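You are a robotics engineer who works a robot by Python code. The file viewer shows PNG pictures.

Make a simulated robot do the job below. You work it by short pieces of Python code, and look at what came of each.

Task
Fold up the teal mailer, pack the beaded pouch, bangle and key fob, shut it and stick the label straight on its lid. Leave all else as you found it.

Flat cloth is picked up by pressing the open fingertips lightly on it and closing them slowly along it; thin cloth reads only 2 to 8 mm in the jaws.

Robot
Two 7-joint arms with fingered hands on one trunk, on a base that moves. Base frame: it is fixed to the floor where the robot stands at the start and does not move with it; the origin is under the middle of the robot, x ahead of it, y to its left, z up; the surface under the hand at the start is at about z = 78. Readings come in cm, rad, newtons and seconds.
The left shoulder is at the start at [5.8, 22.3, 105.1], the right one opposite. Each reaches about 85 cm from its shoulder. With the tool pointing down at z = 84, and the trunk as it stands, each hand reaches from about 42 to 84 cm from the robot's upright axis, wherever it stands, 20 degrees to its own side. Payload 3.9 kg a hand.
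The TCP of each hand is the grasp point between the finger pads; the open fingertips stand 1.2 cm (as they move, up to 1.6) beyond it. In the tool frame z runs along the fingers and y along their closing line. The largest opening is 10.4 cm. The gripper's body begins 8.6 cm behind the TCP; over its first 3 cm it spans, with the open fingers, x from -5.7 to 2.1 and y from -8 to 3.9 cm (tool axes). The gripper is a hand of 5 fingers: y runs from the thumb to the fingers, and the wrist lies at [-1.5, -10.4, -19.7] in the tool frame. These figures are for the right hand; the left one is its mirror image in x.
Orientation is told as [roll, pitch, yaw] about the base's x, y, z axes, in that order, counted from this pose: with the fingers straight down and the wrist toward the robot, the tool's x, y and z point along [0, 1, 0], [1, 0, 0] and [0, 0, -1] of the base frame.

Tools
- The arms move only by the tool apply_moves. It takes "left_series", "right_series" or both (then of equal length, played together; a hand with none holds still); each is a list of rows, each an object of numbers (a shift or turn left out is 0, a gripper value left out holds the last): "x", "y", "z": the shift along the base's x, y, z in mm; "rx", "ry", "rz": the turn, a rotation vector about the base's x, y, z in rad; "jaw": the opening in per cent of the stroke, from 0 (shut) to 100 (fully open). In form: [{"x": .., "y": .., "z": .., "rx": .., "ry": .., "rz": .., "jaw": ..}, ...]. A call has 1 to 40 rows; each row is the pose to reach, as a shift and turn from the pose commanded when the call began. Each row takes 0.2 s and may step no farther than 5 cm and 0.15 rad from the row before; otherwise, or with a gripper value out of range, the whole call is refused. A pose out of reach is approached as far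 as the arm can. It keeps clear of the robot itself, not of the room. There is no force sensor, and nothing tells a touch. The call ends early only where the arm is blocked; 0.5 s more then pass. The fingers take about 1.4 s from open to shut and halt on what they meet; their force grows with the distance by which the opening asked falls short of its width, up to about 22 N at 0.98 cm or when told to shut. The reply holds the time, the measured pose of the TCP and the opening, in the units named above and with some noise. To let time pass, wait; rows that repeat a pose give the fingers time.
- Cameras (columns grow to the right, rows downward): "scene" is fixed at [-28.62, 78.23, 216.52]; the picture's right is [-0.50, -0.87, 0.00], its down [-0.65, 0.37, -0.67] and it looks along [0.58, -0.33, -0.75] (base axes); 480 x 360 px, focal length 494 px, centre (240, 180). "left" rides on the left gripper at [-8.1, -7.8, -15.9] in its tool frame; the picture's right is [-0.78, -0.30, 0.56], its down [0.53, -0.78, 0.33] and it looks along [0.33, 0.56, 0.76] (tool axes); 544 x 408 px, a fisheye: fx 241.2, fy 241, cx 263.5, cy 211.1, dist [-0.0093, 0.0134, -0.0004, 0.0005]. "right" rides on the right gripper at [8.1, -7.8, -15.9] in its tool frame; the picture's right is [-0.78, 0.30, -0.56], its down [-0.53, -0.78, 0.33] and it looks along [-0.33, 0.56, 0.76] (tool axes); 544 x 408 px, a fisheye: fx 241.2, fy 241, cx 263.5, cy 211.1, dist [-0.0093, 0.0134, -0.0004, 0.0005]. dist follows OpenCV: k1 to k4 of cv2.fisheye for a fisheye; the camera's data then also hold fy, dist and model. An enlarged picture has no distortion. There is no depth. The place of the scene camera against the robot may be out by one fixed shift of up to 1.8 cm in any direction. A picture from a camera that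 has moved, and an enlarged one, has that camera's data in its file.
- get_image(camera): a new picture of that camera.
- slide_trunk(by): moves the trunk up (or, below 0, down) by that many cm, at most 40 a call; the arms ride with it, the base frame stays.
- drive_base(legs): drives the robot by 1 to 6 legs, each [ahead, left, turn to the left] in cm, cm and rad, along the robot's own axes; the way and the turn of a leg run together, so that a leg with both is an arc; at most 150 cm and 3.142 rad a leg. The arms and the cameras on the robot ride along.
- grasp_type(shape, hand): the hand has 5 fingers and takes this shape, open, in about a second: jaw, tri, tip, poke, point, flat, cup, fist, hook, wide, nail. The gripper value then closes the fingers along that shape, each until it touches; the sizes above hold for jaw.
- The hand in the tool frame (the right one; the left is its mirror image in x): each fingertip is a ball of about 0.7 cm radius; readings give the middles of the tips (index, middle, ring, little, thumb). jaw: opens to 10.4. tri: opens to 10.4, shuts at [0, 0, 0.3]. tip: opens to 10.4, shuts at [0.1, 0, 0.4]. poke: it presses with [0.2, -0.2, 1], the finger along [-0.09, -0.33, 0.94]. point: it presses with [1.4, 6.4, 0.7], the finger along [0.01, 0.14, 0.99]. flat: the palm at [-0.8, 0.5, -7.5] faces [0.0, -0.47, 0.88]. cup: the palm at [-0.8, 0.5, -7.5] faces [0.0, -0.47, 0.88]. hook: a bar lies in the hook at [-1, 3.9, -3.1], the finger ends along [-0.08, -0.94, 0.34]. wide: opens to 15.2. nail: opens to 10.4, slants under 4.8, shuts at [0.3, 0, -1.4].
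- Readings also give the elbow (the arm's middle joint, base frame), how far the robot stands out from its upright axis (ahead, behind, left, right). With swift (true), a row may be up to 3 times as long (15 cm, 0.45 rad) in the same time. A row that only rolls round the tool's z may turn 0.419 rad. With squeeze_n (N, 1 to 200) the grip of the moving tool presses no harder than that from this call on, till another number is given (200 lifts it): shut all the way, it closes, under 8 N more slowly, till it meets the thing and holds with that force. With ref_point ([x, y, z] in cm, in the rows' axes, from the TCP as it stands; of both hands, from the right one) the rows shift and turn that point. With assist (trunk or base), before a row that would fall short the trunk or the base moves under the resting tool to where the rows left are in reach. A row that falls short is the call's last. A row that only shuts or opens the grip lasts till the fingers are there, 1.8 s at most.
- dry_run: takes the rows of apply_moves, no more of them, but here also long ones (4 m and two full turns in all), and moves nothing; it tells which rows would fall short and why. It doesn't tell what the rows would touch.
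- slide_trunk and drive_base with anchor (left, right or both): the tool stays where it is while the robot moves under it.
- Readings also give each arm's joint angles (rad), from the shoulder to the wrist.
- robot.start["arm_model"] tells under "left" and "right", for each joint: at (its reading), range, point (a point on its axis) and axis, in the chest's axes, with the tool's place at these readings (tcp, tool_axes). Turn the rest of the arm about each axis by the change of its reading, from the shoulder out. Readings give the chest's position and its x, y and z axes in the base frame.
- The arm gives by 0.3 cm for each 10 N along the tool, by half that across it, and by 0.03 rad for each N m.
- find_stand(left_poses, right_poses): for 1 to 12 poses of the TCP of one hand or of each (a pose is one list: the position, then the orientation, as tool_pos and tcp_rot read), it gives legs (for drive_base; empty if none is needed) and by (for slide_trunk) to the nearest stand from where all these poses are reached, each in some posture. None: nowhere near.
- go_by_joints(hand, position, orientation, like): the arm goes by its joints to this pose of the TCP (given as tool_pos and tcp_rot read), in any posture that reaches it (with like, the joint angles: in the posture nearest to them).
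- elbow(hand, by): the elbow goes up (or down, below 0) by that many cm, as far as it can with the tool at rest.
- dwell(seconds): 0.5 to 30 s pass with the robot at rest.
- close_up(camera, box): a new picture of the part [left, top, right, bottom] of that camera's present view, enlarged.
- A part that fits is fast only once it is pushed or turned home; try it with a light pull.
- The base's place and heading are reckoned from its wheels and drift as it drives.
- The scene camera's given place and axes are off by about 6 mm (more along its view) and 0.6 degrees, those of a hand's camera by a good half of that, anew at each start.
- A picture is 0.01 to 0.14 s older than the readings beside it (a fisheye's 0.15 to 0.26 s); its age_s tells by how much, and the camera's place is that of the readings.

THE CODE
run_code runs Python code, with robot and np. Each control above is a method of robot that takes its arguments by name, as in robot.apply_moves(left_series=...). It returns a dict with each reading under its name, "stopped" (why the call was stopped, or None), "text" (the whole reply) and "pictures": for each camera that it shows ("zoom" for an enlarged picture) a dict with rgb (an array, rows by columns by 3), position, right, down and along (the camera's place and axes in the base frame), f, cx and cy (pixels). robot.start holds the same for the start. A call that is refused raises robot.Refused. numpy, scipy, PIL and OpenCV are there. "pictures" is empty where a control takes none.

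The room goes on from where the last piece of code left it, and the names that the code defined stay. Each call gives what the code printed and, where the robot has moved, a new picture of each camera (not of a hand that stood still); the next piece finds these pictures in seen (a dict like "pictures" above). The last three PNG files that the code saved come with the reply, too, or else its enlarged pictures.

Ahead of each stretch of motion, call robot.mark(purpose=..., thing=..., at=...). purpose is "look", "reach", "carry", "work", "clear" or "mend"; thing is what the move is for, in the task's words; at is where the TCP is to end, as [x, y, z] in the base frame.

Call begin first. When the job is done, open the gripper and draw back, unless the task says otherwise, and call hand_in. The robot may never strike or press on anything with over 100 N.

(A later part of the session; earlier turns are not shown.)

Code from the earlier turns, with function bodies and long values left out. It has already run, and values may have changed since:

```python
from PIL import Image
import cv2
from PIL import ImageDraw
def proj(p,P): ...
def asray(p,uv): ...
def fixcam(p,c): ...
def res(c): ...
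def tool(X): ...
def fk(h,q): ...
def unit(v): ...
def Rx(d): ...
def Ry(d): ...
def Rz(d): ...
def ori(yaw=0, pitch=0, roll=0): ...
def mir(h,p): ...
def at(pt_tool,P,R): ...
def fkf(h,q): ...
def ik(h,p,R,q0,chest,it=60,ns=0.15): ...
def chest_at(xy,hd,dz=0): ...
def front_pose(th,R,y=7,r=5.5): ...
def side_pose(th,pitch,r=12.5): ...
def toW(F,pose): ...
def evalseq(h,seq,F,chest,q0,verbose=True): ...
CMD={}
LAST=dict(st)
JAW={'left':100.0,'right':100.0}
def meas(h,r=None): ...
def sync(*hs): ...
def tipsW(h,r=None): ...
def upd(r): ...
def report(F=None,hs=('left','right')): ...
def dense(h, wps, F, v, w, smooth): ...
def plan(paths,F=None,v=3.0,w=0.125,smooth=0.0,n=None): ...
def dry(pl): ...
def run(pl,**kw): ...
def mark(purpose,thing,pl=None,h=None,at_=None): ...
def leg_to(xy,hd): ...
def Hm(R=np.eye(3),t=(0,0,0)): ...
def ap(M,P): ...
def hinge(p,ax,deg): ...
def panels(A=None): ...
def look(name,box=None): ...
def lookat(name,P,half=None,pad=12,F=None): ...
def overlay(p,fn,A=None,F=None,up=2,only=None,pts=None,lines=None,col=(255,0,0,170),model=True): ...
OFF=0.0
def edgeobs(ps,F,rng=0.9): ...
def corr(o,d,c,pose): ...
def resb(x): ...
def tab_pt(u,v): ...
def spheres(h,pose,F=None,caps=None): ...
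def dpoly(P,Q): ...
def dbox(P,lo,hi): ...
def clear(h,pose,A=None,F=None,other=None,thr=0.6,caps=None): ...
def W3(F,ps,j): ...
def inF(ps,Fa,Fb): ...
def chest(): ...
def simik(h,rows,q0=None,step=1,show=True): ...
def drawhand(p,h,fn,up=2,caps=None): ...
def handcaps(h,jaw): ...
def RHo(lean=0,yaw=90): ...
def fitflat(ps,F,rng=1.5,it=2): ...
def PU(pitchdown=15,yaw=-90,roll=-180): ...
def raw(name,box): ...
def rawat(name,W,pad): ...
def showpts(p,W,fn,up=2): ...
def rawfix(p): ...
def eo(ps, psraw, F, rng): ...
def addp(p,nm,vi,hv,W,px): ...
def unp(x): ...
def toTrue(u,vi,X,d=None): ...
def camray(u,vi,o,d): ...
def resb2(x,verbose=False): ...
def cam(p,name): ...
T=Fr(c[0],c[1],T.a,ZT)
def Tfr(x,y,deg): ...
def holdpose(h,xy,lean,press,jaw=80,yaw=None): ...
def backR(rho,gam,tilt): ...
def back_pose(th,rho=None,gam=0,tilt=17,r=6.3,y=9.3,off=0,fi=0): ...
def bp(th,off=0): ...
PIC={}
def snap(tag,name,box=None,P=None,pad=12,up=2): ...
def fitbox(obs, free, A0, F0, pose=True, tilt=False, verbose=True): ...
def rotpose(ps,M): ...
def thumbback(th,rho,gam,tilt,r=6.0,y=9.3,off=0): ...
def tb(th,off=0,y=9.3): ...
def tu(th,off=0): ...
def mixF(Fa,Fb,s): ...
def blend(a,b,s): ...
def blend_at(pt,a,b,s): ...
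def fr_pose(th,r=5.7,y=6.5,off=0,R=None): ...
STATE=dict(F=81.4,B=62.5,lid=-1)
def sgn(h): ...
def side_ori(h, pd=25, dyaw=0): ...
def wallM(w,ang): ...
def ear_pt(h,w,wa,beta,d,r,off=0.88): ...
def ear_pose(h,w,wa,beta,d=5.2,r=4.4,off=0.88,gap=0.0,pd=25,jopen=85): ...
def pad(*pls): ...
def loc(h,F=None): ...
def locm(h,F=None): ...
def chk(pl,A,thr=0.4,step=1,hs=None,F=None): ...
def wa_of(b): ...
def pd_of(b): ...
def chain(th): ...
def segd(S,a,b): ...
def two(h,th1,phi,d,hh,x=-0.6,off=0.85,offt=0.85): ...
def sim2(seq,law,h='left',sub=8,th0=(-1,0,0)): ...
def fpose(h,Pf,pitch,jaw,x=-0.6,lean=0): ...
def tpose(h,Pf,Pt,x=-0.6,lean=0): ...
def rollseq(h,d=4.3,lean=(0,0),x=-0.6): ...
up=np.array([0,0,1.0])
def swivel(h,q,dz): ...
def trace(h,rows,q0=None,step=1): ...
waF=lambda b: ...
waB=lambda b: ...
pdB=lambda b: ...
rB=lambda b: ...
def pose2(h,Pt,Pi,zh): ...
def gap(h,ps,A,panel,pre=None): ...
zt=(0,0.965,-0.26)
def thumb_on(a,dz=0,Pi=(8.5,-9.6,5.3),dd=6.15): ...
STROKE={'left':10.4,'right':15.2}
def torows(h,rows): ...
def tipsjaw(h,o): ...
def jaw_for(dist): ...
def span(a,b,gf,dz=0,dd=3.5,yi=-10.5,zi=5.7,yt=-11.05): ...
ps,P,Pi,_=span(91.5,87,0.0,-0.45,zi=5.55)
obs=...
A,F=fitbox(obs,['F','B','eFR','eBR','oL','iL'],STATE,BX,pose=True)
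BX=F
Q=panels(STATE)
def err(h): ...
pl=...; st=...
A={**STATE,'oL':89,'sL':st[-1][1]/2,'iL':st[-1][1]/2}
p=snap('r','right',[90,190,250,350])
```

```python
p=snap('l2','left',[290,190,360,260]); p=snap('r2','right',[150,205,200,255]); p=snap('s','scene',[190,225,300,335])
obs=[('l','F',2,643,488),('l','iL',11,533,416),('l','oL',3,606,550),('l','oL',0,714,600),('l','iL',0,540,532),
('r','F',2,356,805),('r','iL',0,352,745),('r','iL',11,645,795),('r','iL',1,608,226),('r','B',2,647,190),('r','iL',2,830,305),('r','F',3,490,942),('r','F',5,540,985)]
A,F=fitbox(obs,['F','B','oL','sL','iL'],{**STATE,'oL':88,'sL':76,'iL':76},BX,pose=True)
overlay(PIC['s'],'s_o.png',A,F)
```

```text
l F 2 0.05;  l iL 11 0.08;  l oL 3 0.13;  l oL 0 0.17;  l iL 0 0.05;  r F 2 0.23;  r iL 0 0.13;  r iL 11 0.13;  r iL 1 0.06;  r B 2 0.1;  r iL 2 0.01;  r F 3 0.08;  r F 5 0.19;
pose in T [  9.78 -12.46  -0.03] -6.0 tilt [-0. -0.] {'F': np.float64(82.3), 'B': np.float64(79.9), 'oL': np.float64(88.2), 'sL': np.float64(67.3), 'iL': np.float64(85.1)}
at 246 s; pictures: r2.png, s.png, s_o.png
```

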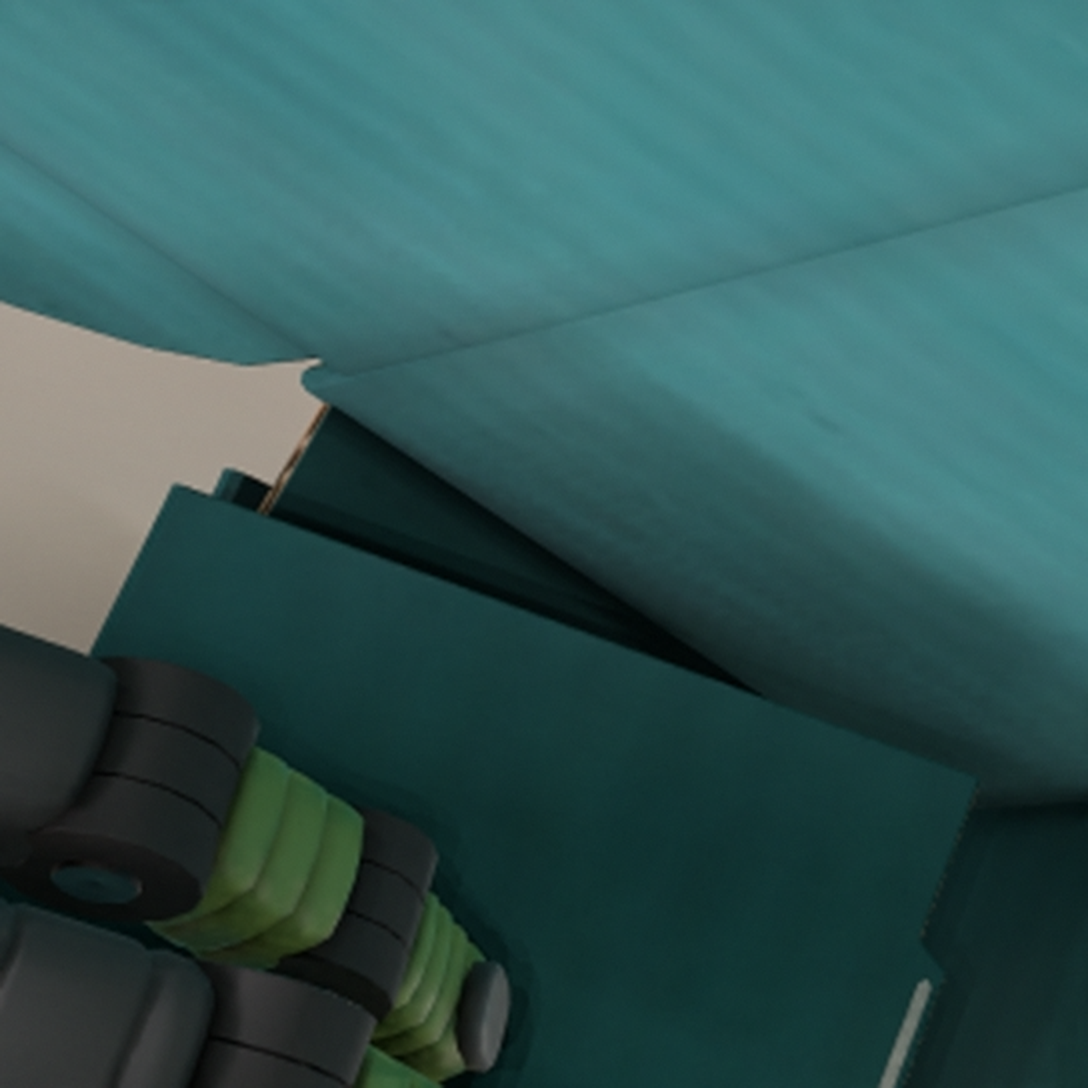

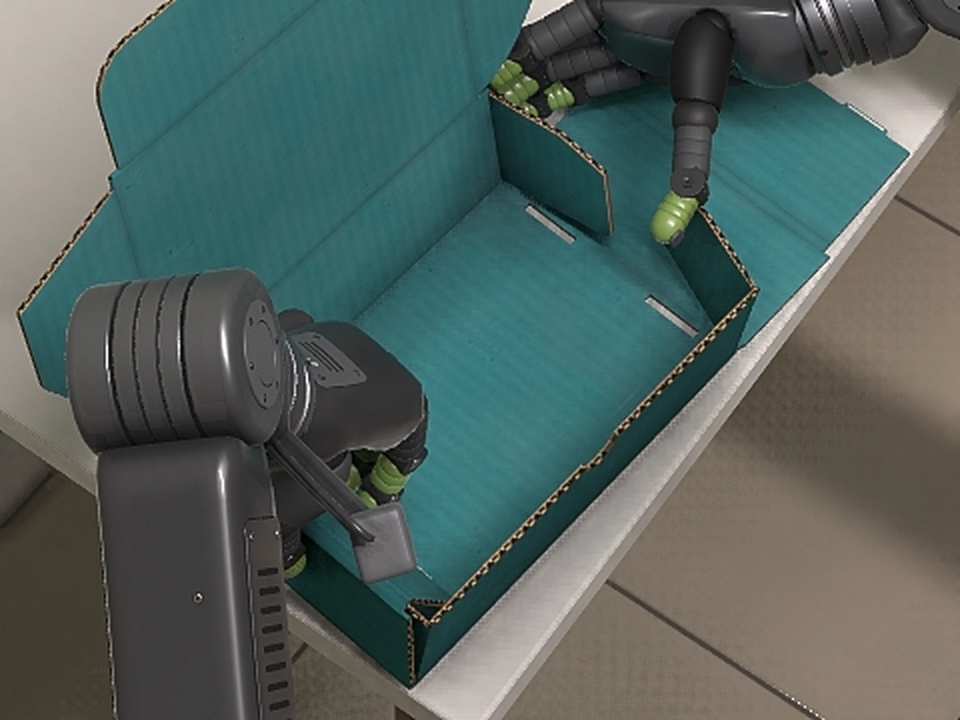

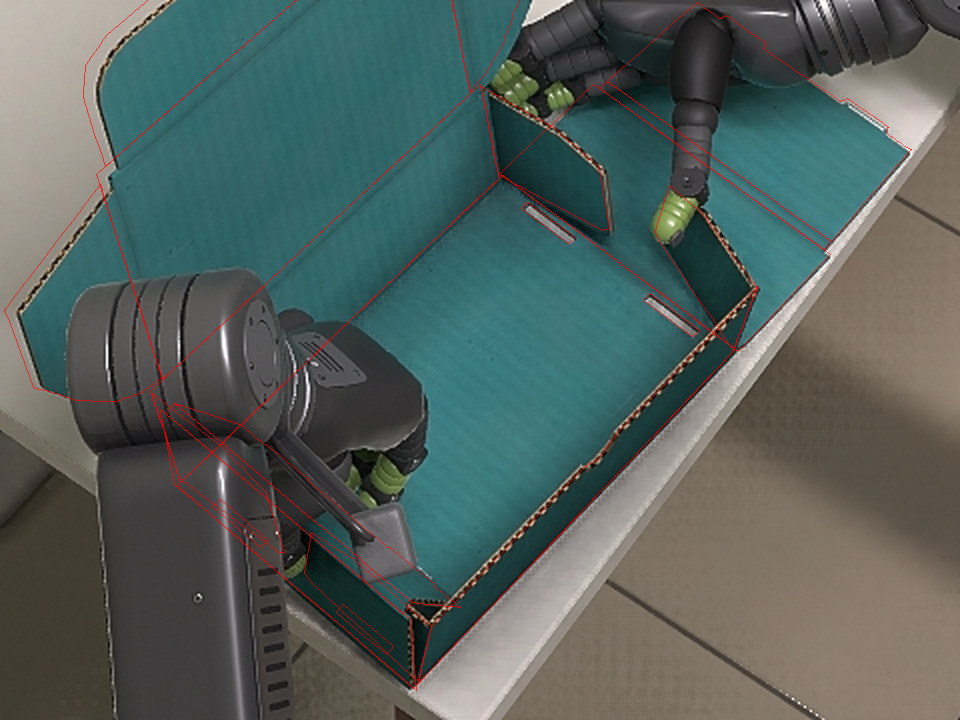

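```python
p=snap('l3','left',[120,40,260,180]); p=snap('r3','right',[200,170,340,310]); p=snap('s3','scene',[238,228,294,270])
```

```text
at 246 s; pictures: l3.png, r3.png, s3.png
```

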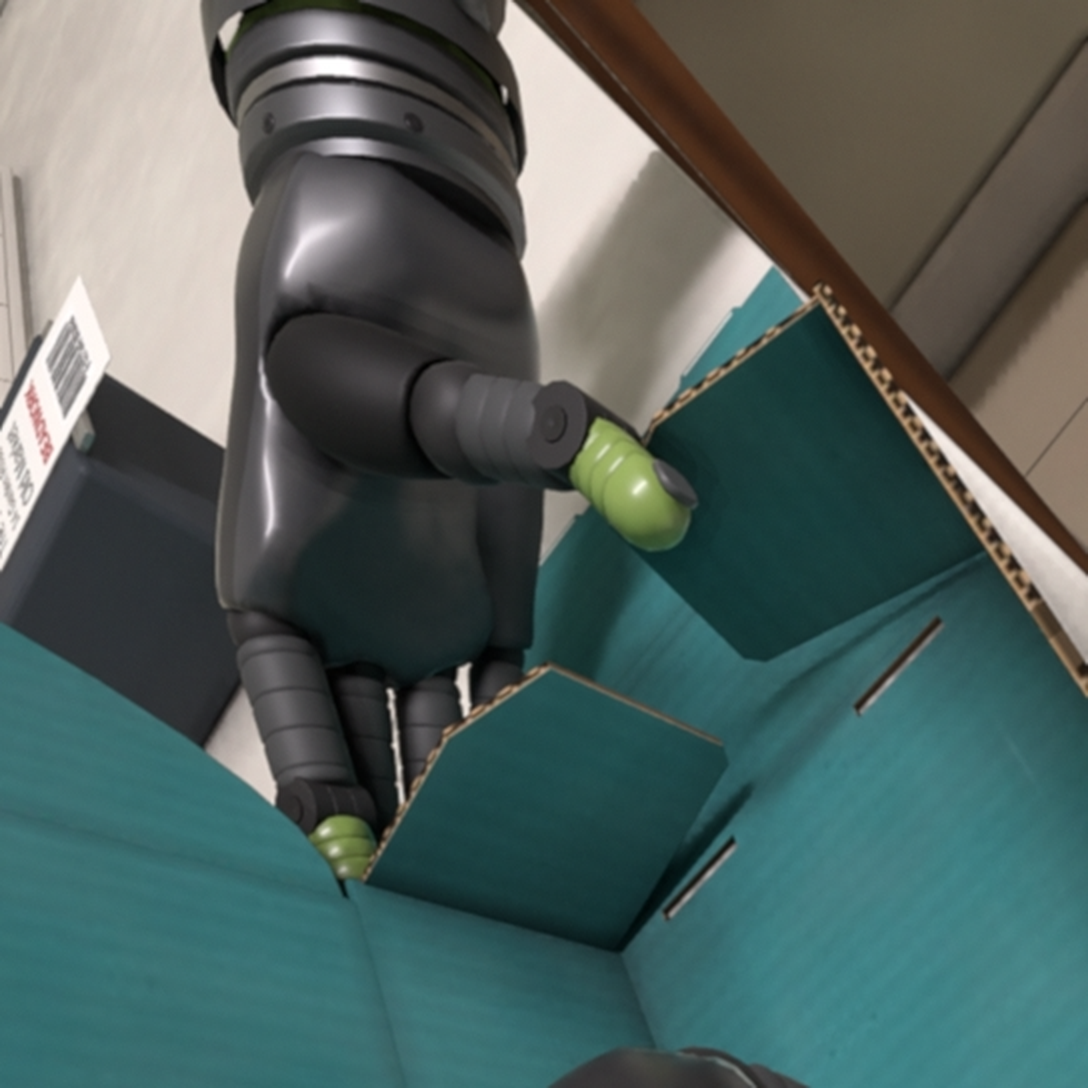

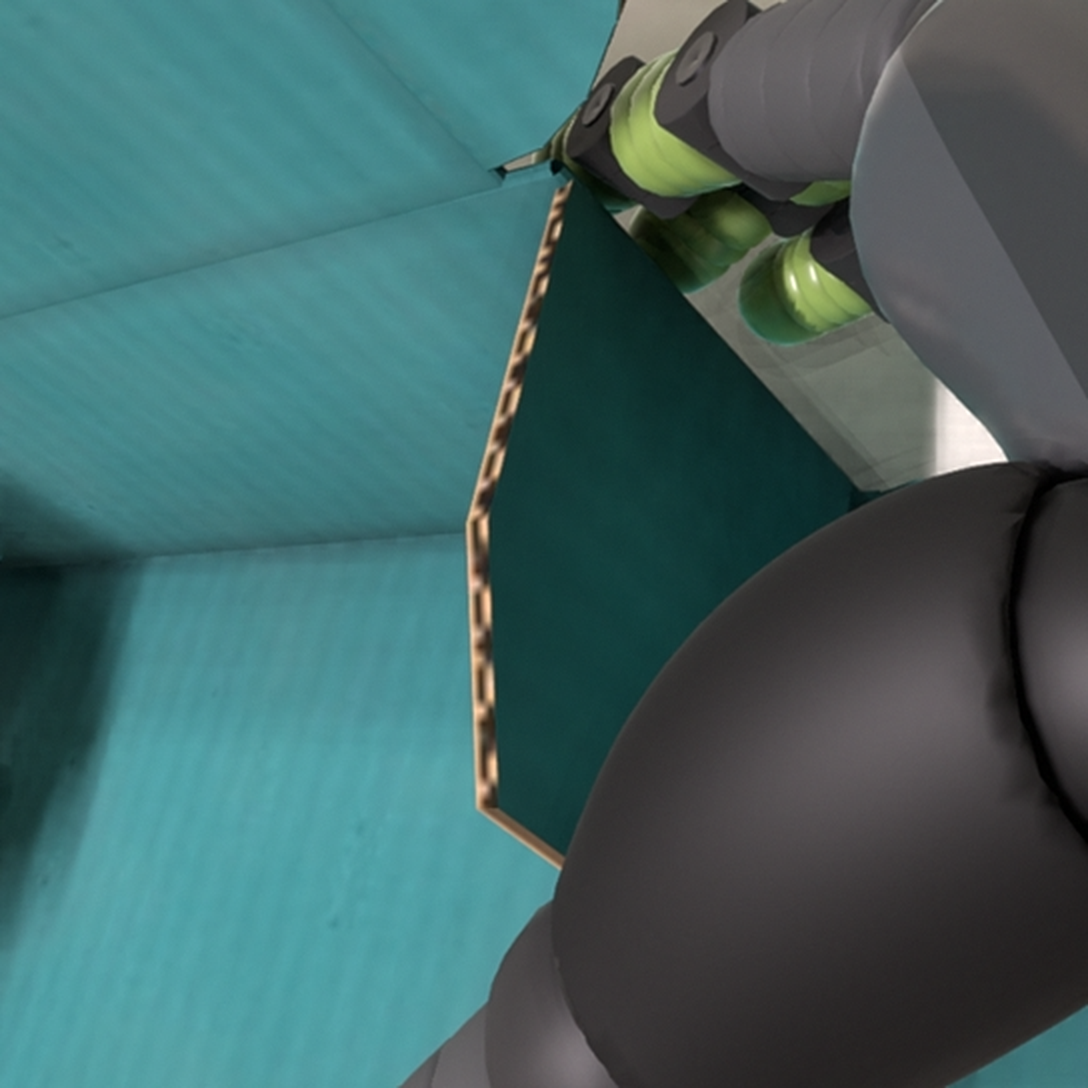

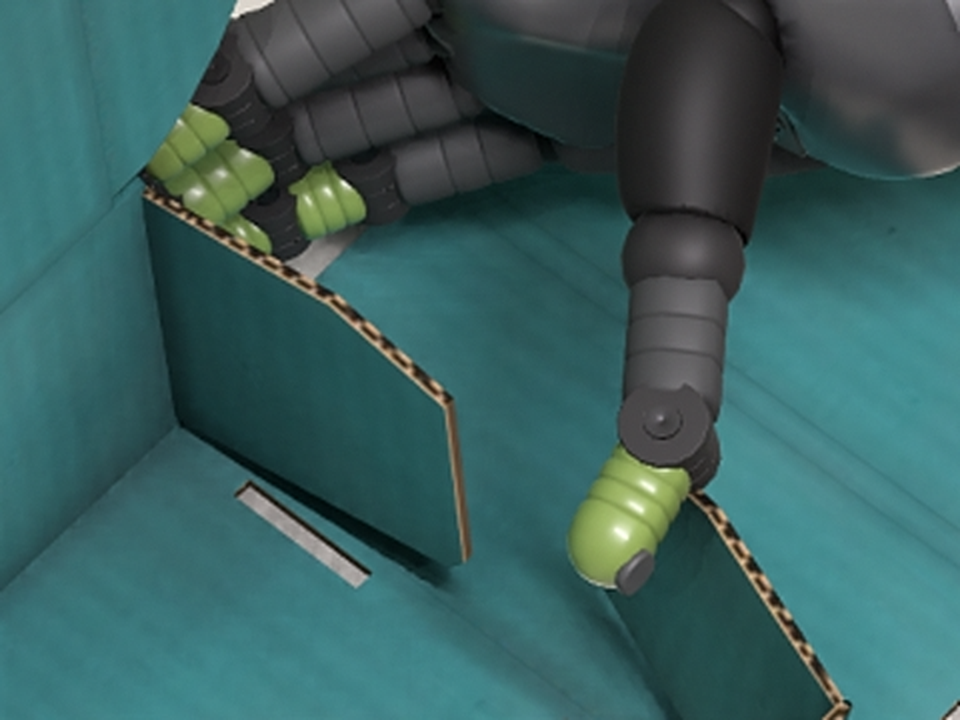

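```python
o_l=[('l3','B',3,352,882),('l3','eBR',3,550,666),('l3','eBR',2,724,745),('l3','eBR',4,445,737),('l3','F',6,820,288),('l3','eFR',2,745,657),('l3','eFR',1,767,660),('l3','eFR',4,652,424),
('l3','slotR1',1,670,920),('l3','slotR1',0,737,845),('l3','slotR-1',0,861,716),('l3','slotR-1',1,943,625)]
o_s=[('s3','B',3,146,186),('s3','eBR',3,450,402),('s3','eBR',2,467,560),('s3','eBR',4,333,297),('s3','slotR1',1,236,495),('s3','slotR1',2,249,481),('s3','slotR1',0,358,588),('s3','slotR1',3,371,573),('s3','F',6,846,705)]
o_r=[('r3','B',3,558,165),('r3','eBR',4,478,520),('r3','eBR',3,487,808),('r3','eBR',5,565,183),('r3','B',0,858,490)]
for o in (o_l,o_s,o_l+o_s+o_r): Aa,Fa=fitbox(o,['F','B','eFR','eBR'],A,F,pose=True)
```

```text
l3 B 3 0.2;  l3 eBR 3 0.01;  l3 eBR 2 0.06;  l3 eBR 4 0.09;  l3 F 6 0.19;  l3 eFR 2 0.02;  l3 eFR 1 0.07;  l3 eFR 4 0.06;  l3 slotR1 1 0.15;  l3 slotR1 0 0.07;  l3 slotR-1 0 0.02;  l3 slotR-1 1 0.12;
pose in T [  9.43 -12.4   -0.04] -6.0 tilt [0. 0.] {'F': np.float64(83.4), 'B': np.float64(82.0), 'eFR': np.float64(71.3), 'eBR': np.float64(87.9)}
  s3 B 3 0.2;  s3 eBR 3 0.04;  s3 eBR 2 0.02;  s3 eBR 4 0.08;  s3 slotR1 1 0.06;  s3 slotR1 2 0.04;  s3 slotR1 0 0.06;  s3 slotR1 3 0.04;  s3 F 6 0.01;
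pose in T [  9.79 -12.45  -0.03] -6.6 tilt [-0.  0.] {'F': np.float64(82.8), 'B': np.float64(82.3), 'eFR': np.float64(73.1), 'eBR': np.float64(85.8)}
  l3 B 3 0.3;  l3 eBR 3 0.17;  l3 eBR 2 0.18;  l3 eBR 4 0.19;  l3 F 6 0.15;  l3 eFR 2 0.1;  l3 eFR 1 0.05;  l3 eFR 4 0.1;  l3 slotR1 1 0.28;  l3 slotR1 0 0.15;  l3 slotR-1 0 0.18;  l3 slotR-1 1 0.16;  s3 B 3 0.2;  s3 eBR 3 0.09;  s3 eBR 2 0.1;  s3 eBR 4 0.15;  s3 slotR1 1 0.07;  s3 slotR1 2 0.15;  s3 slotR1 0 0.08;  s3 slotR1 3 0.15;  s3 F 6 0.06;  r3 B 3 0.16;  r3 eBR 4 0.2;  r3 eBR 3 0.19;  r3 eBR 5 0.09;  r3 B 0 0.19;
pose in T [  9.81 -12.49  -0.04] -7.1 tilt [0. 0.] {'F': np.float64(83.0), 'B': np.float64(82.0), 'eFR': np.float64(70.5), 'eBR': np.float64(86.1)}
at 246 s; pictures: none, as the robot has not moved
```

```python
BX=Fa; STATE.update(F=83,B=82.1,eFR=71.5,eBR=86.5,oL=88.2,sL=76,iL=76)
p=snap('l2','left',[290,190,350,250]); overlay(p,'l_o.png',STATE,F)
p=snap('s4','scene',[226,305,256,335])
```

```text
at 246 s; pictures: l2.png, l_o.png, s4.png
```

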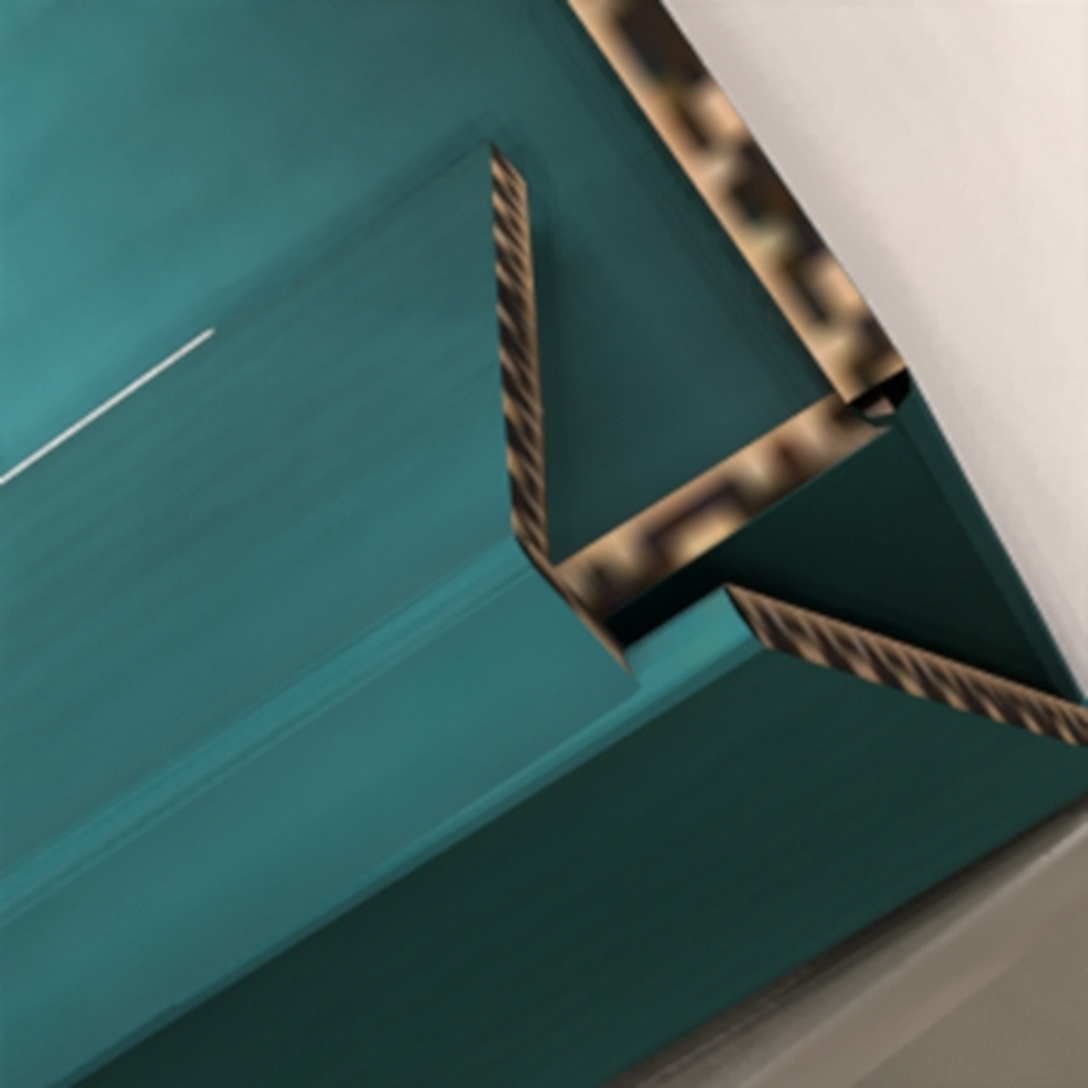

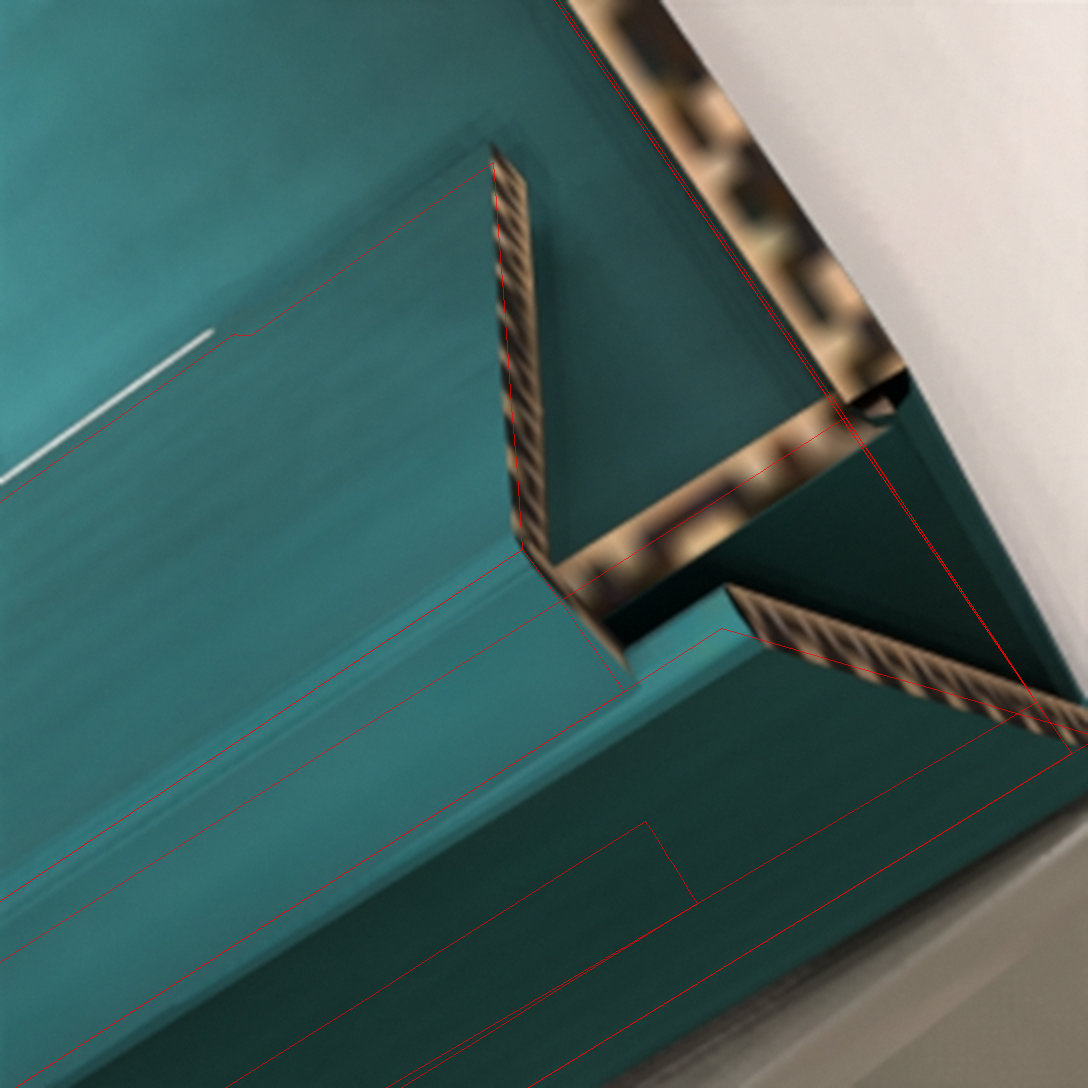

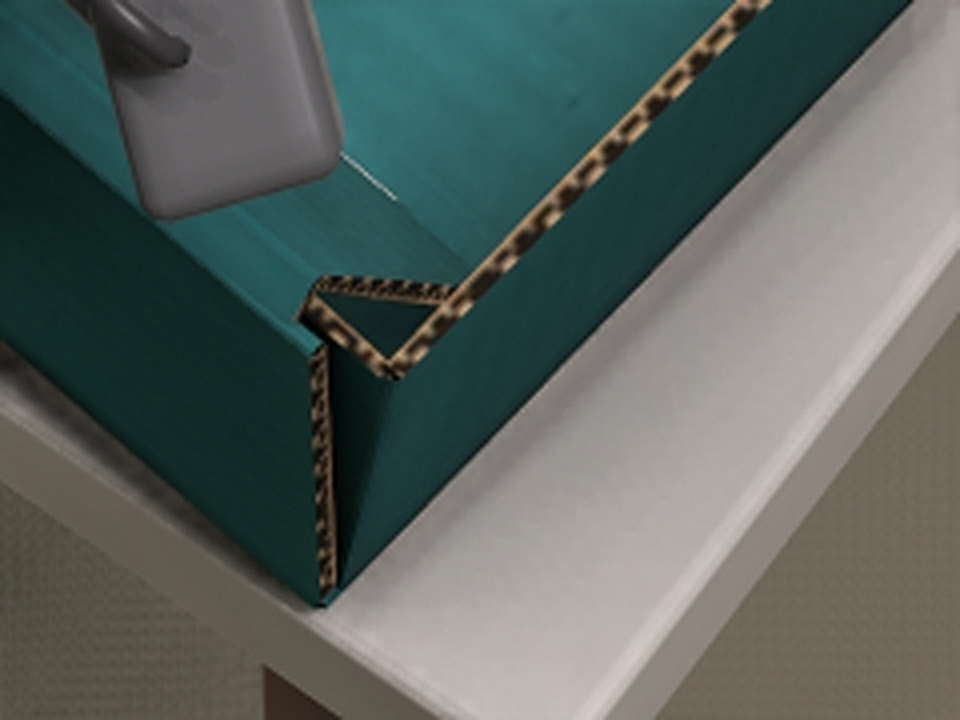

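```python
def section(p,x,y0,y1,z0,z1,s=150,F=None):
    F=F or BX; ys=np.arange(y1,y0,-1/s); zs=np.arange(z1,z0,-1/s); Y,Z=np.meshgrid(ys,zs); P=np.c_[np.full(Y.size,x),Y.ravel(),Z.ravel()]
    uv=proj(p,F.w(P))+OFF-0.5; im=cv2.remap(p['rgb'],uv[:,0].reshape(Y.shape).astype(np.float32),uv[:,1].reshape(Y.shape).astype(np.float32),cv2.INTER_CUBIC)
    im=Image.fromarray(im); d=ImageDraw.Draw(im,'RGBA')
    for y in np.arange(np.ceil(y0*2)/2,y1,0.5): d.line([((y1-y)*s,0),((y1-y)*s,im.height)],fill=(255,255,0,70)); d.text(((y1-y)*s+2,2),f'{y:.1f}',fill=(255,255,0))
    for z in np.arange(np.ceil(z0*2)/2,z1,0.5): d.line([(0,(z1-z)*s),(im.width,(z1-z)*s)],fill=(255,255,0,70)); d.text((2,(z1-z)*s+2),f'{z:.1f}',fill=(255,255,0))
    return im
import cv2
p=look('scene',[228,310,246,328]); section(p,-7.25,9,13,5,8.5,s=220).save('sec.png')
print(BX.l(PIC['l2']['position']),BX.l(PIC['r']['position']),BX.l(p['position']))
p=snap('r4','right',[105,280,145,320])
```

```text
[-10.419  14.897  21.418] [ -1.592 -24.001  18.849] [-52.784  56.215 137.65 ]
at 246 s; pictures: sec.png, r4.png
```

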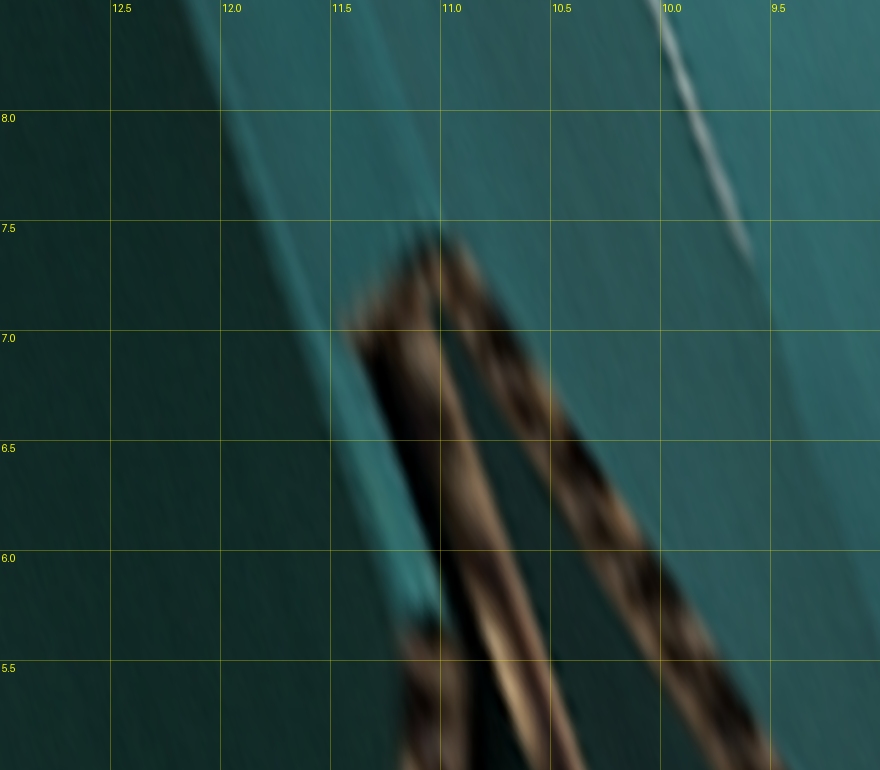

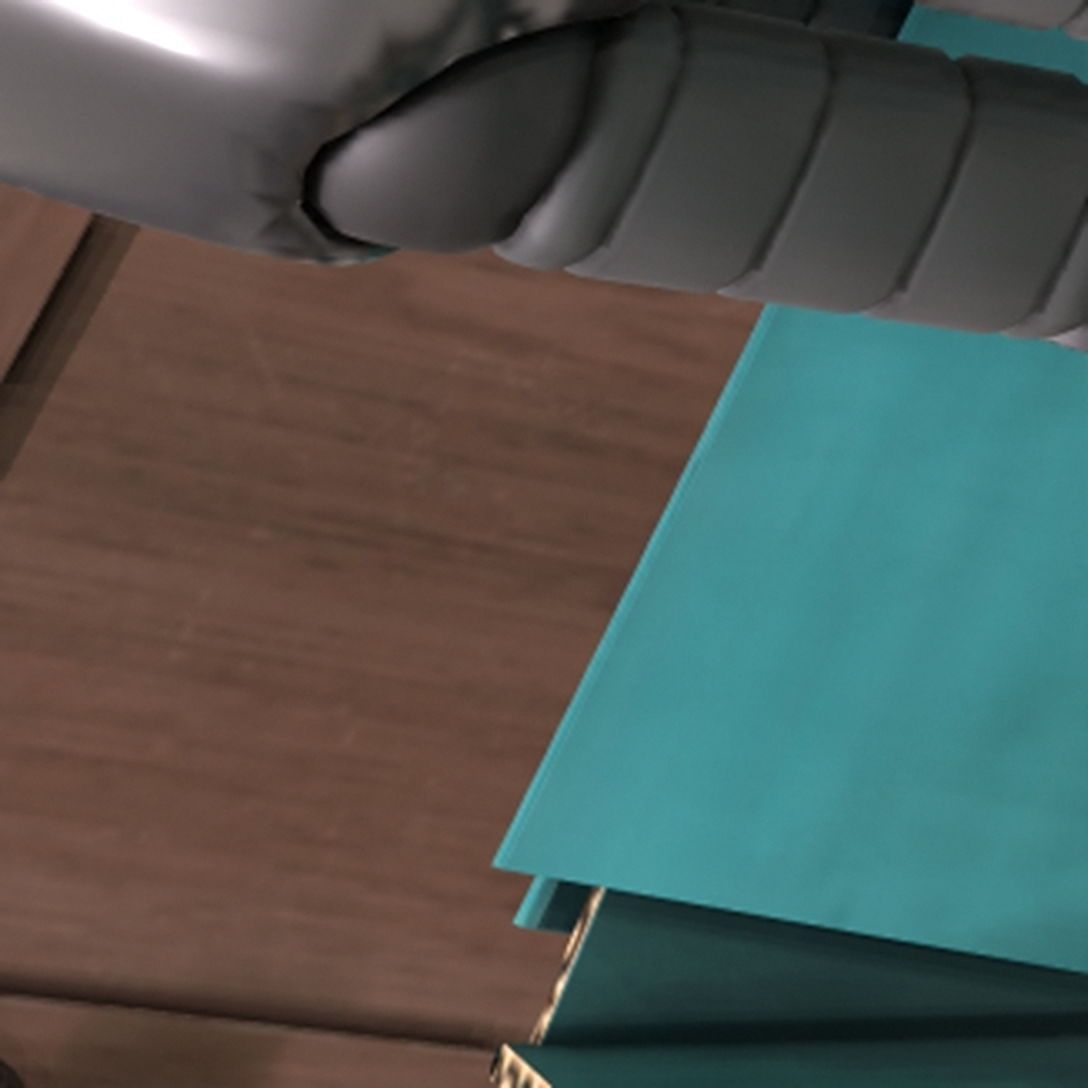

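```python
def poseTL(h,Pt,Pl,zh,k=3):
    Pt=np.array(Pt,float); Pl=np.array(Pl,float); D=np.linalg.norm(Pl-Pt); js=np.arange(0,146,0.5)
    ds=[np.linalg.norm(tipsjaw(h,j*0.104)[k]-tipsjaw(h,j*0.104)[4]) for j in js]; jaw=float(np.interp(D,ds,js)); tp=tipsjaw(h,jaw*0.104)
    def tri_(u,z): u=unit(u); z=unit(np.array(z,float)-u*(u@np.array(z,float))); return np.c_[np.cross(u,z),u,z]
    R=tri_(Pl-Pt,zh)@tri_(tp[k]-tp[4],[0,0,1]).T
    return at(tp[4],Pt,R)+(jaw,)
def eartop(w,a,beta,d=3.6,up_=0.78,inn=0.45,s=-1):
    b=np.radians(beta); r=6.95-0.066*d+up_; x=(-7.5-r) if w=='F' else 7.5+r
    return ap(wallM(w,a),[x,s*(11.3+d*np.cos(b)-inn*np.sin(b)),0.1+d*np.sin(b)+inn*np.cos(b)])
z9=(0,0.985,-0.17)
for aF,aB,dz in ((83,82,0.6),(83,82,0),(91.8,91.8,0)):
    Pt,Pl=eartop('F',aF,82)+up*dz,eartop('B',aB,86.5,up_=0.72)+up*dz; ps=poseTL('right',Pt,Pl,z9)
    print(Pt.round(2),Pl.round(2),round(ps[2]),(tipsjaw('right',ps[2]*.104)@ps[1].T+ps[0]).round(1)[:3].tolist(),'z',ps[1][:,2].round(2),clear('right',W3(BX,ps,ps[2]),{**STATE,'F':aF,'B':aB,'eFR':82},other=(*meas('left'),30),thr=1.0),(ps[0]+ps[1]@[-1.5,-10.4,-19.7]).round(1))
report()
```

```text
[ -4.81 -11.36   8.58] [  4.95 -11.07   8.56] 69 [[2.4, -8.9, 12.6], [3.1, -8.9, 11.1], [4.0, -9.3, 9.7]] z [-0.22  0.96 -0.17] ['eFR:td 0.6', 'eBR:f3d 0.5'] [ -5.  -32.2   8.1]
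[ -4.81 -11.36   7.98] [  4.95 -11.07   7.96] 69 [[2.4, -8.9, 12.0], [3.1, -8.9, 10.5], [4.0, -9.3, 9.1]] z [-0.22  0.96 -0.17] ['eFR:td 0.0', 'eBR:f3d -0.0'] [ -5.  -32.2   7.5]
[ -3.64 -11.36   7.47] [  3.65 -11.07   7.42] 39 [[0.3, -9.5, 11.0], [1.2, -9.4, 9.6], [2.4, -9.7, 8.4]] z [-0.28  0.95 -0.16] ['table:wrist 0.4', 'eFR:td -0.0', 'eBR:f3d -0.0'] [ -3.1 -32.6   5.3]
t 246.0 stopped None
left tcp [-0.98 10.18  4.62] err [ 0.09 -0.37  0.51] [-0.015 -0.005 -0.007] open 3.01 jaw q [ 1.22  0.41 -0.79  1.57  1.34 -1.72 -0.79] elbow [-22.  33.  13.]
   tips [[-1.55, 8.16, 3.89], [0.12, 7.96, 3.95], [1.77, 8.38, 4.39], [3.2, 7.84, 5.51], [-0.96, 12.19, 4.66]]
right tcp [  3.37 -10.72   5.95] err [-0.11 -0.27 -0.03] [-0.006  0.004  0.   ] open 11.51 wide q [ 0.41  0.35 -0.    1.89  1.21 -1.11  0.82] elbow [-32. -36.  -2.]
   tips [[9.77, -10.13, 5.54], [9.48, -10.52, 3.87], [9.41, -11.43, 2.41], [9.17, -13.65, 1.5], [-2.97, -11.26, 7.2]]
at 246 s; pictures: none, as the robot has not moved
```

```python
z9=(0,0.94,-0.33)
hov=poseTL('right',eartop('F',83,80)+up*1.0,eartop('B',82,86.5,up_=0.72)+up*1.0,z9)
w1=pose2('right',(-3.1,-13.4,8.2),(9.9,-13.0,5.8),zt)+(1.5,)
w2=pose2('right',(-4.0,-14.6,8.6),(6.3,-13.8,7.2),zt)+(1.8,)
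w3=blend(w2,hov,0.75); w3=(w3[0]+np.array([0,-2.2,0.5]),w3[1],hov[2],1.8)
pl=plan({'right':[w1,w2,w3,hov+(1.2,)]},smooth=0.6,w=0.12); print(len(pl['right']),[round(x[2]) for x in (w1,w2,w3,hov)])
chk(pl,{**STATE,'eFR':78},thr=0.5); q=trace('right',pl['right'],step=5)
```

```text
12 [113, 86, 69, 69]
0 right ['B:f0d 0.4', 'eFR:td -0.2', 'eBR:f0d 0.4']
1 right ['eFR:td 0.2']
0 0.0 [ 0.41  0.36 -0.    1.89  1.21 -1.1   0.85] el [-32. -37.  -2.] wr [ -5. -31.  12.] 40.0
5 0.0 [ 0.35  0.46  0.07  1.94  1.43 -1.09  0.66] el [-33. -40.  -1.] wr [ -7. -35.  13.] 39.0
10 0.0 [ 0.42  0.4   0.02  1.87  1.64 -1.1   0.15] el [-31. -38.  -2.] wr [ -5. -33.  12.] 41.0
11 0.0 [ 0.42  0.39  0.01  1.87  1.65 -1.1   0.12] el [-31. -38.  -2.] wr [ -5. -32.  12.] 41.0
at 246 s; pictures: none, as the robot has not moved
```

```python
mark('mend','teal mailer: stand both long walls upright by their right ears',pl,'right'); r=run(pl); report()
A={**STATE,'eFR':80}
p=snap('l','left',[120,30,280,190]); overlay(p,'l_o.png',A)
p=snap('s','scene',[235,215,305,285]); overlay(p,'s_o.png',A)
p=look('right',[150,150,400,400]); PIC['r']=p; overlay(p,'r_o.png',A)
```

```text
t 249.3 stopped None
left tcp [-0.78 10.28  4.56] err [ 0.29 -0.28  0.45] [-0.013 -0.005 -0.006] open 3.03 jaw q [ 1.22  0.41 -0.79  1.57  1.34 -1.72 -0.79] elbow [-22.  33.  13.]
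   tips [[-1.35, 8.25, 3.82], [0.32, 8.06, 3.88], [1.97, 8.47, 4.32], [3.4, 7.93, 5.45], [-0.85, 12.27, 4.67]]
right tcp [ -1.23 -10.31  10.64] err [-0.22 -0.14  0.02] [-0.005  0.007 -0.006] open 7.22 wide q [ 0.42  0.33  0.07  1.88  1.59 -1.17  0.15] elbow [-31. -36.  -3.]
   tips [[2.09, -8.32, 12.59], [2.86, -8.73, 11.06], [3.82, -9.39, 9.86], [4.87, -10.86, 8.88], [-5.12, -11.52, 8.95]]
at 249 s; pictures: scene, right, s.png, s_o.png, r_o.png
```

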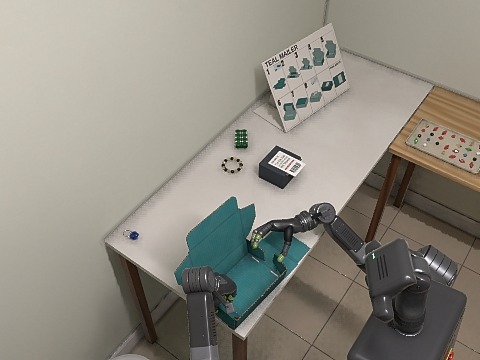

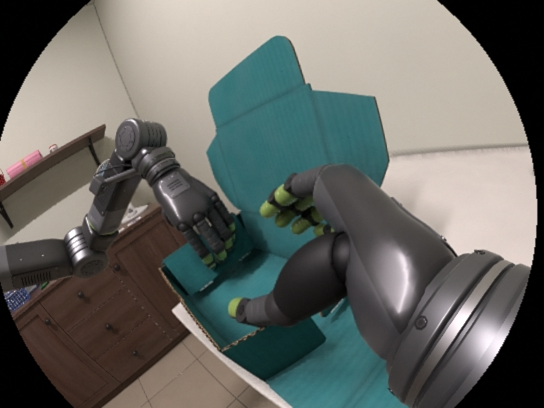

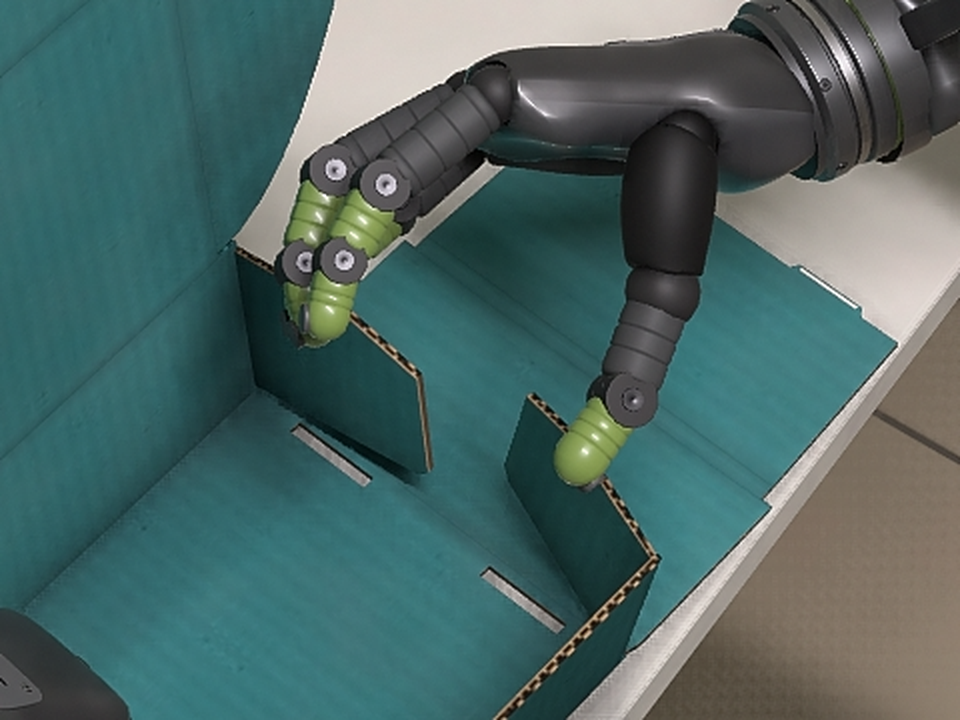

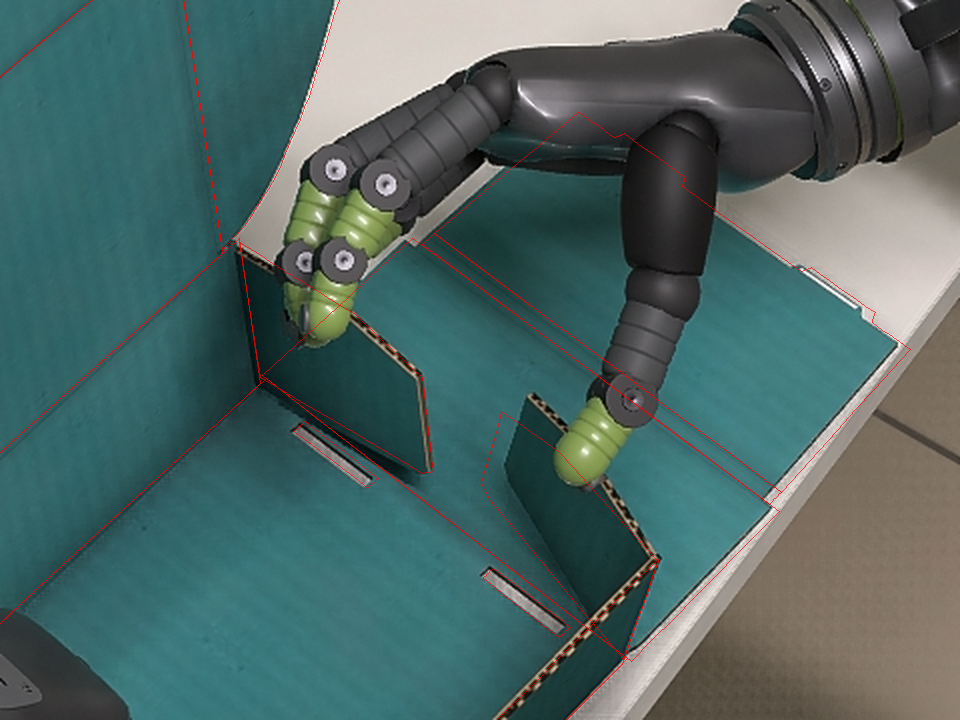

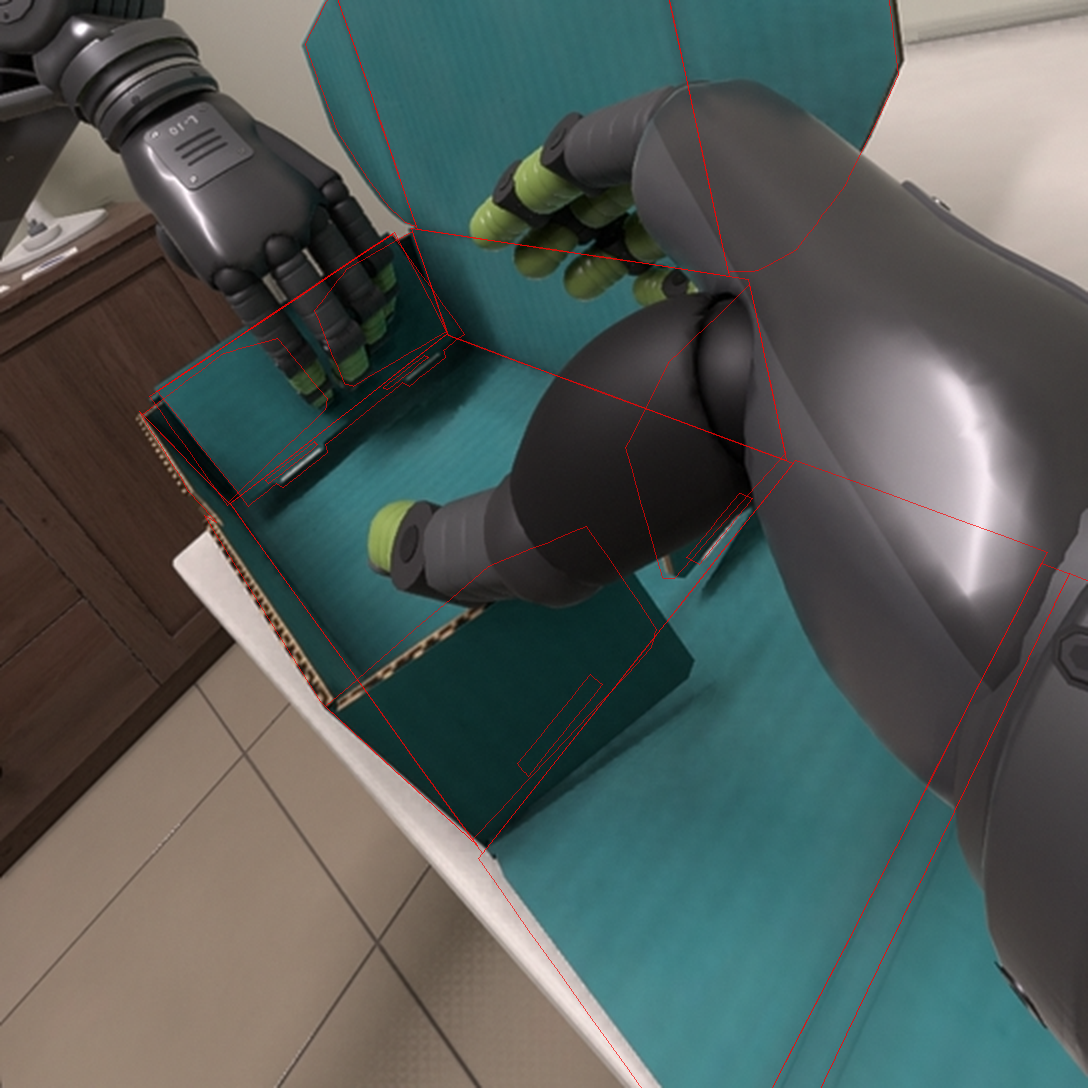

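```python
STATE['eFR']=72
print(STATE, JAW, STROKE)
```

```text
{'F': 83, 'B': 82.1, 'lid': 0, 'eFL': 90, 'eBL': 90, 'oL': 88.2, 'sL': 76, 'iL': 76, 'eFR': 72, 'eBR': 86.5} {'left': 23.16705079858726, 'right': 68.85331765437866} {'left': 10.4, 'right': 15.2}
at 249 s; pictures: none, as the robot has not moved
```

```python
snap('s0','scene',[165,200,325,360]); 
snap('l0','left'); snap('r0','right')
print(locm('left'),locm('right'))
print(err('left'),err('right'))
```

```text
(array([-0.781, 10.275,  4.562]), array([[ 0.999, -0.005,  0.041],
       [-0.013, -0.98 ,  0.198],
       [ 0.039, -0.199, -0.979]])) (array([ -1.226, -10.311,  10.642]), array([[-0.437,  0.869, -0.232],
       [ 0.203,  0.346,  0.916],
       [ 0.876,  0.353, -0.328]]))
[ 0.291 -0.28   0.445] [-0.221 -0.137  0.021]
at 249 s; pictures: s0.png, l0.png, r0.png
```

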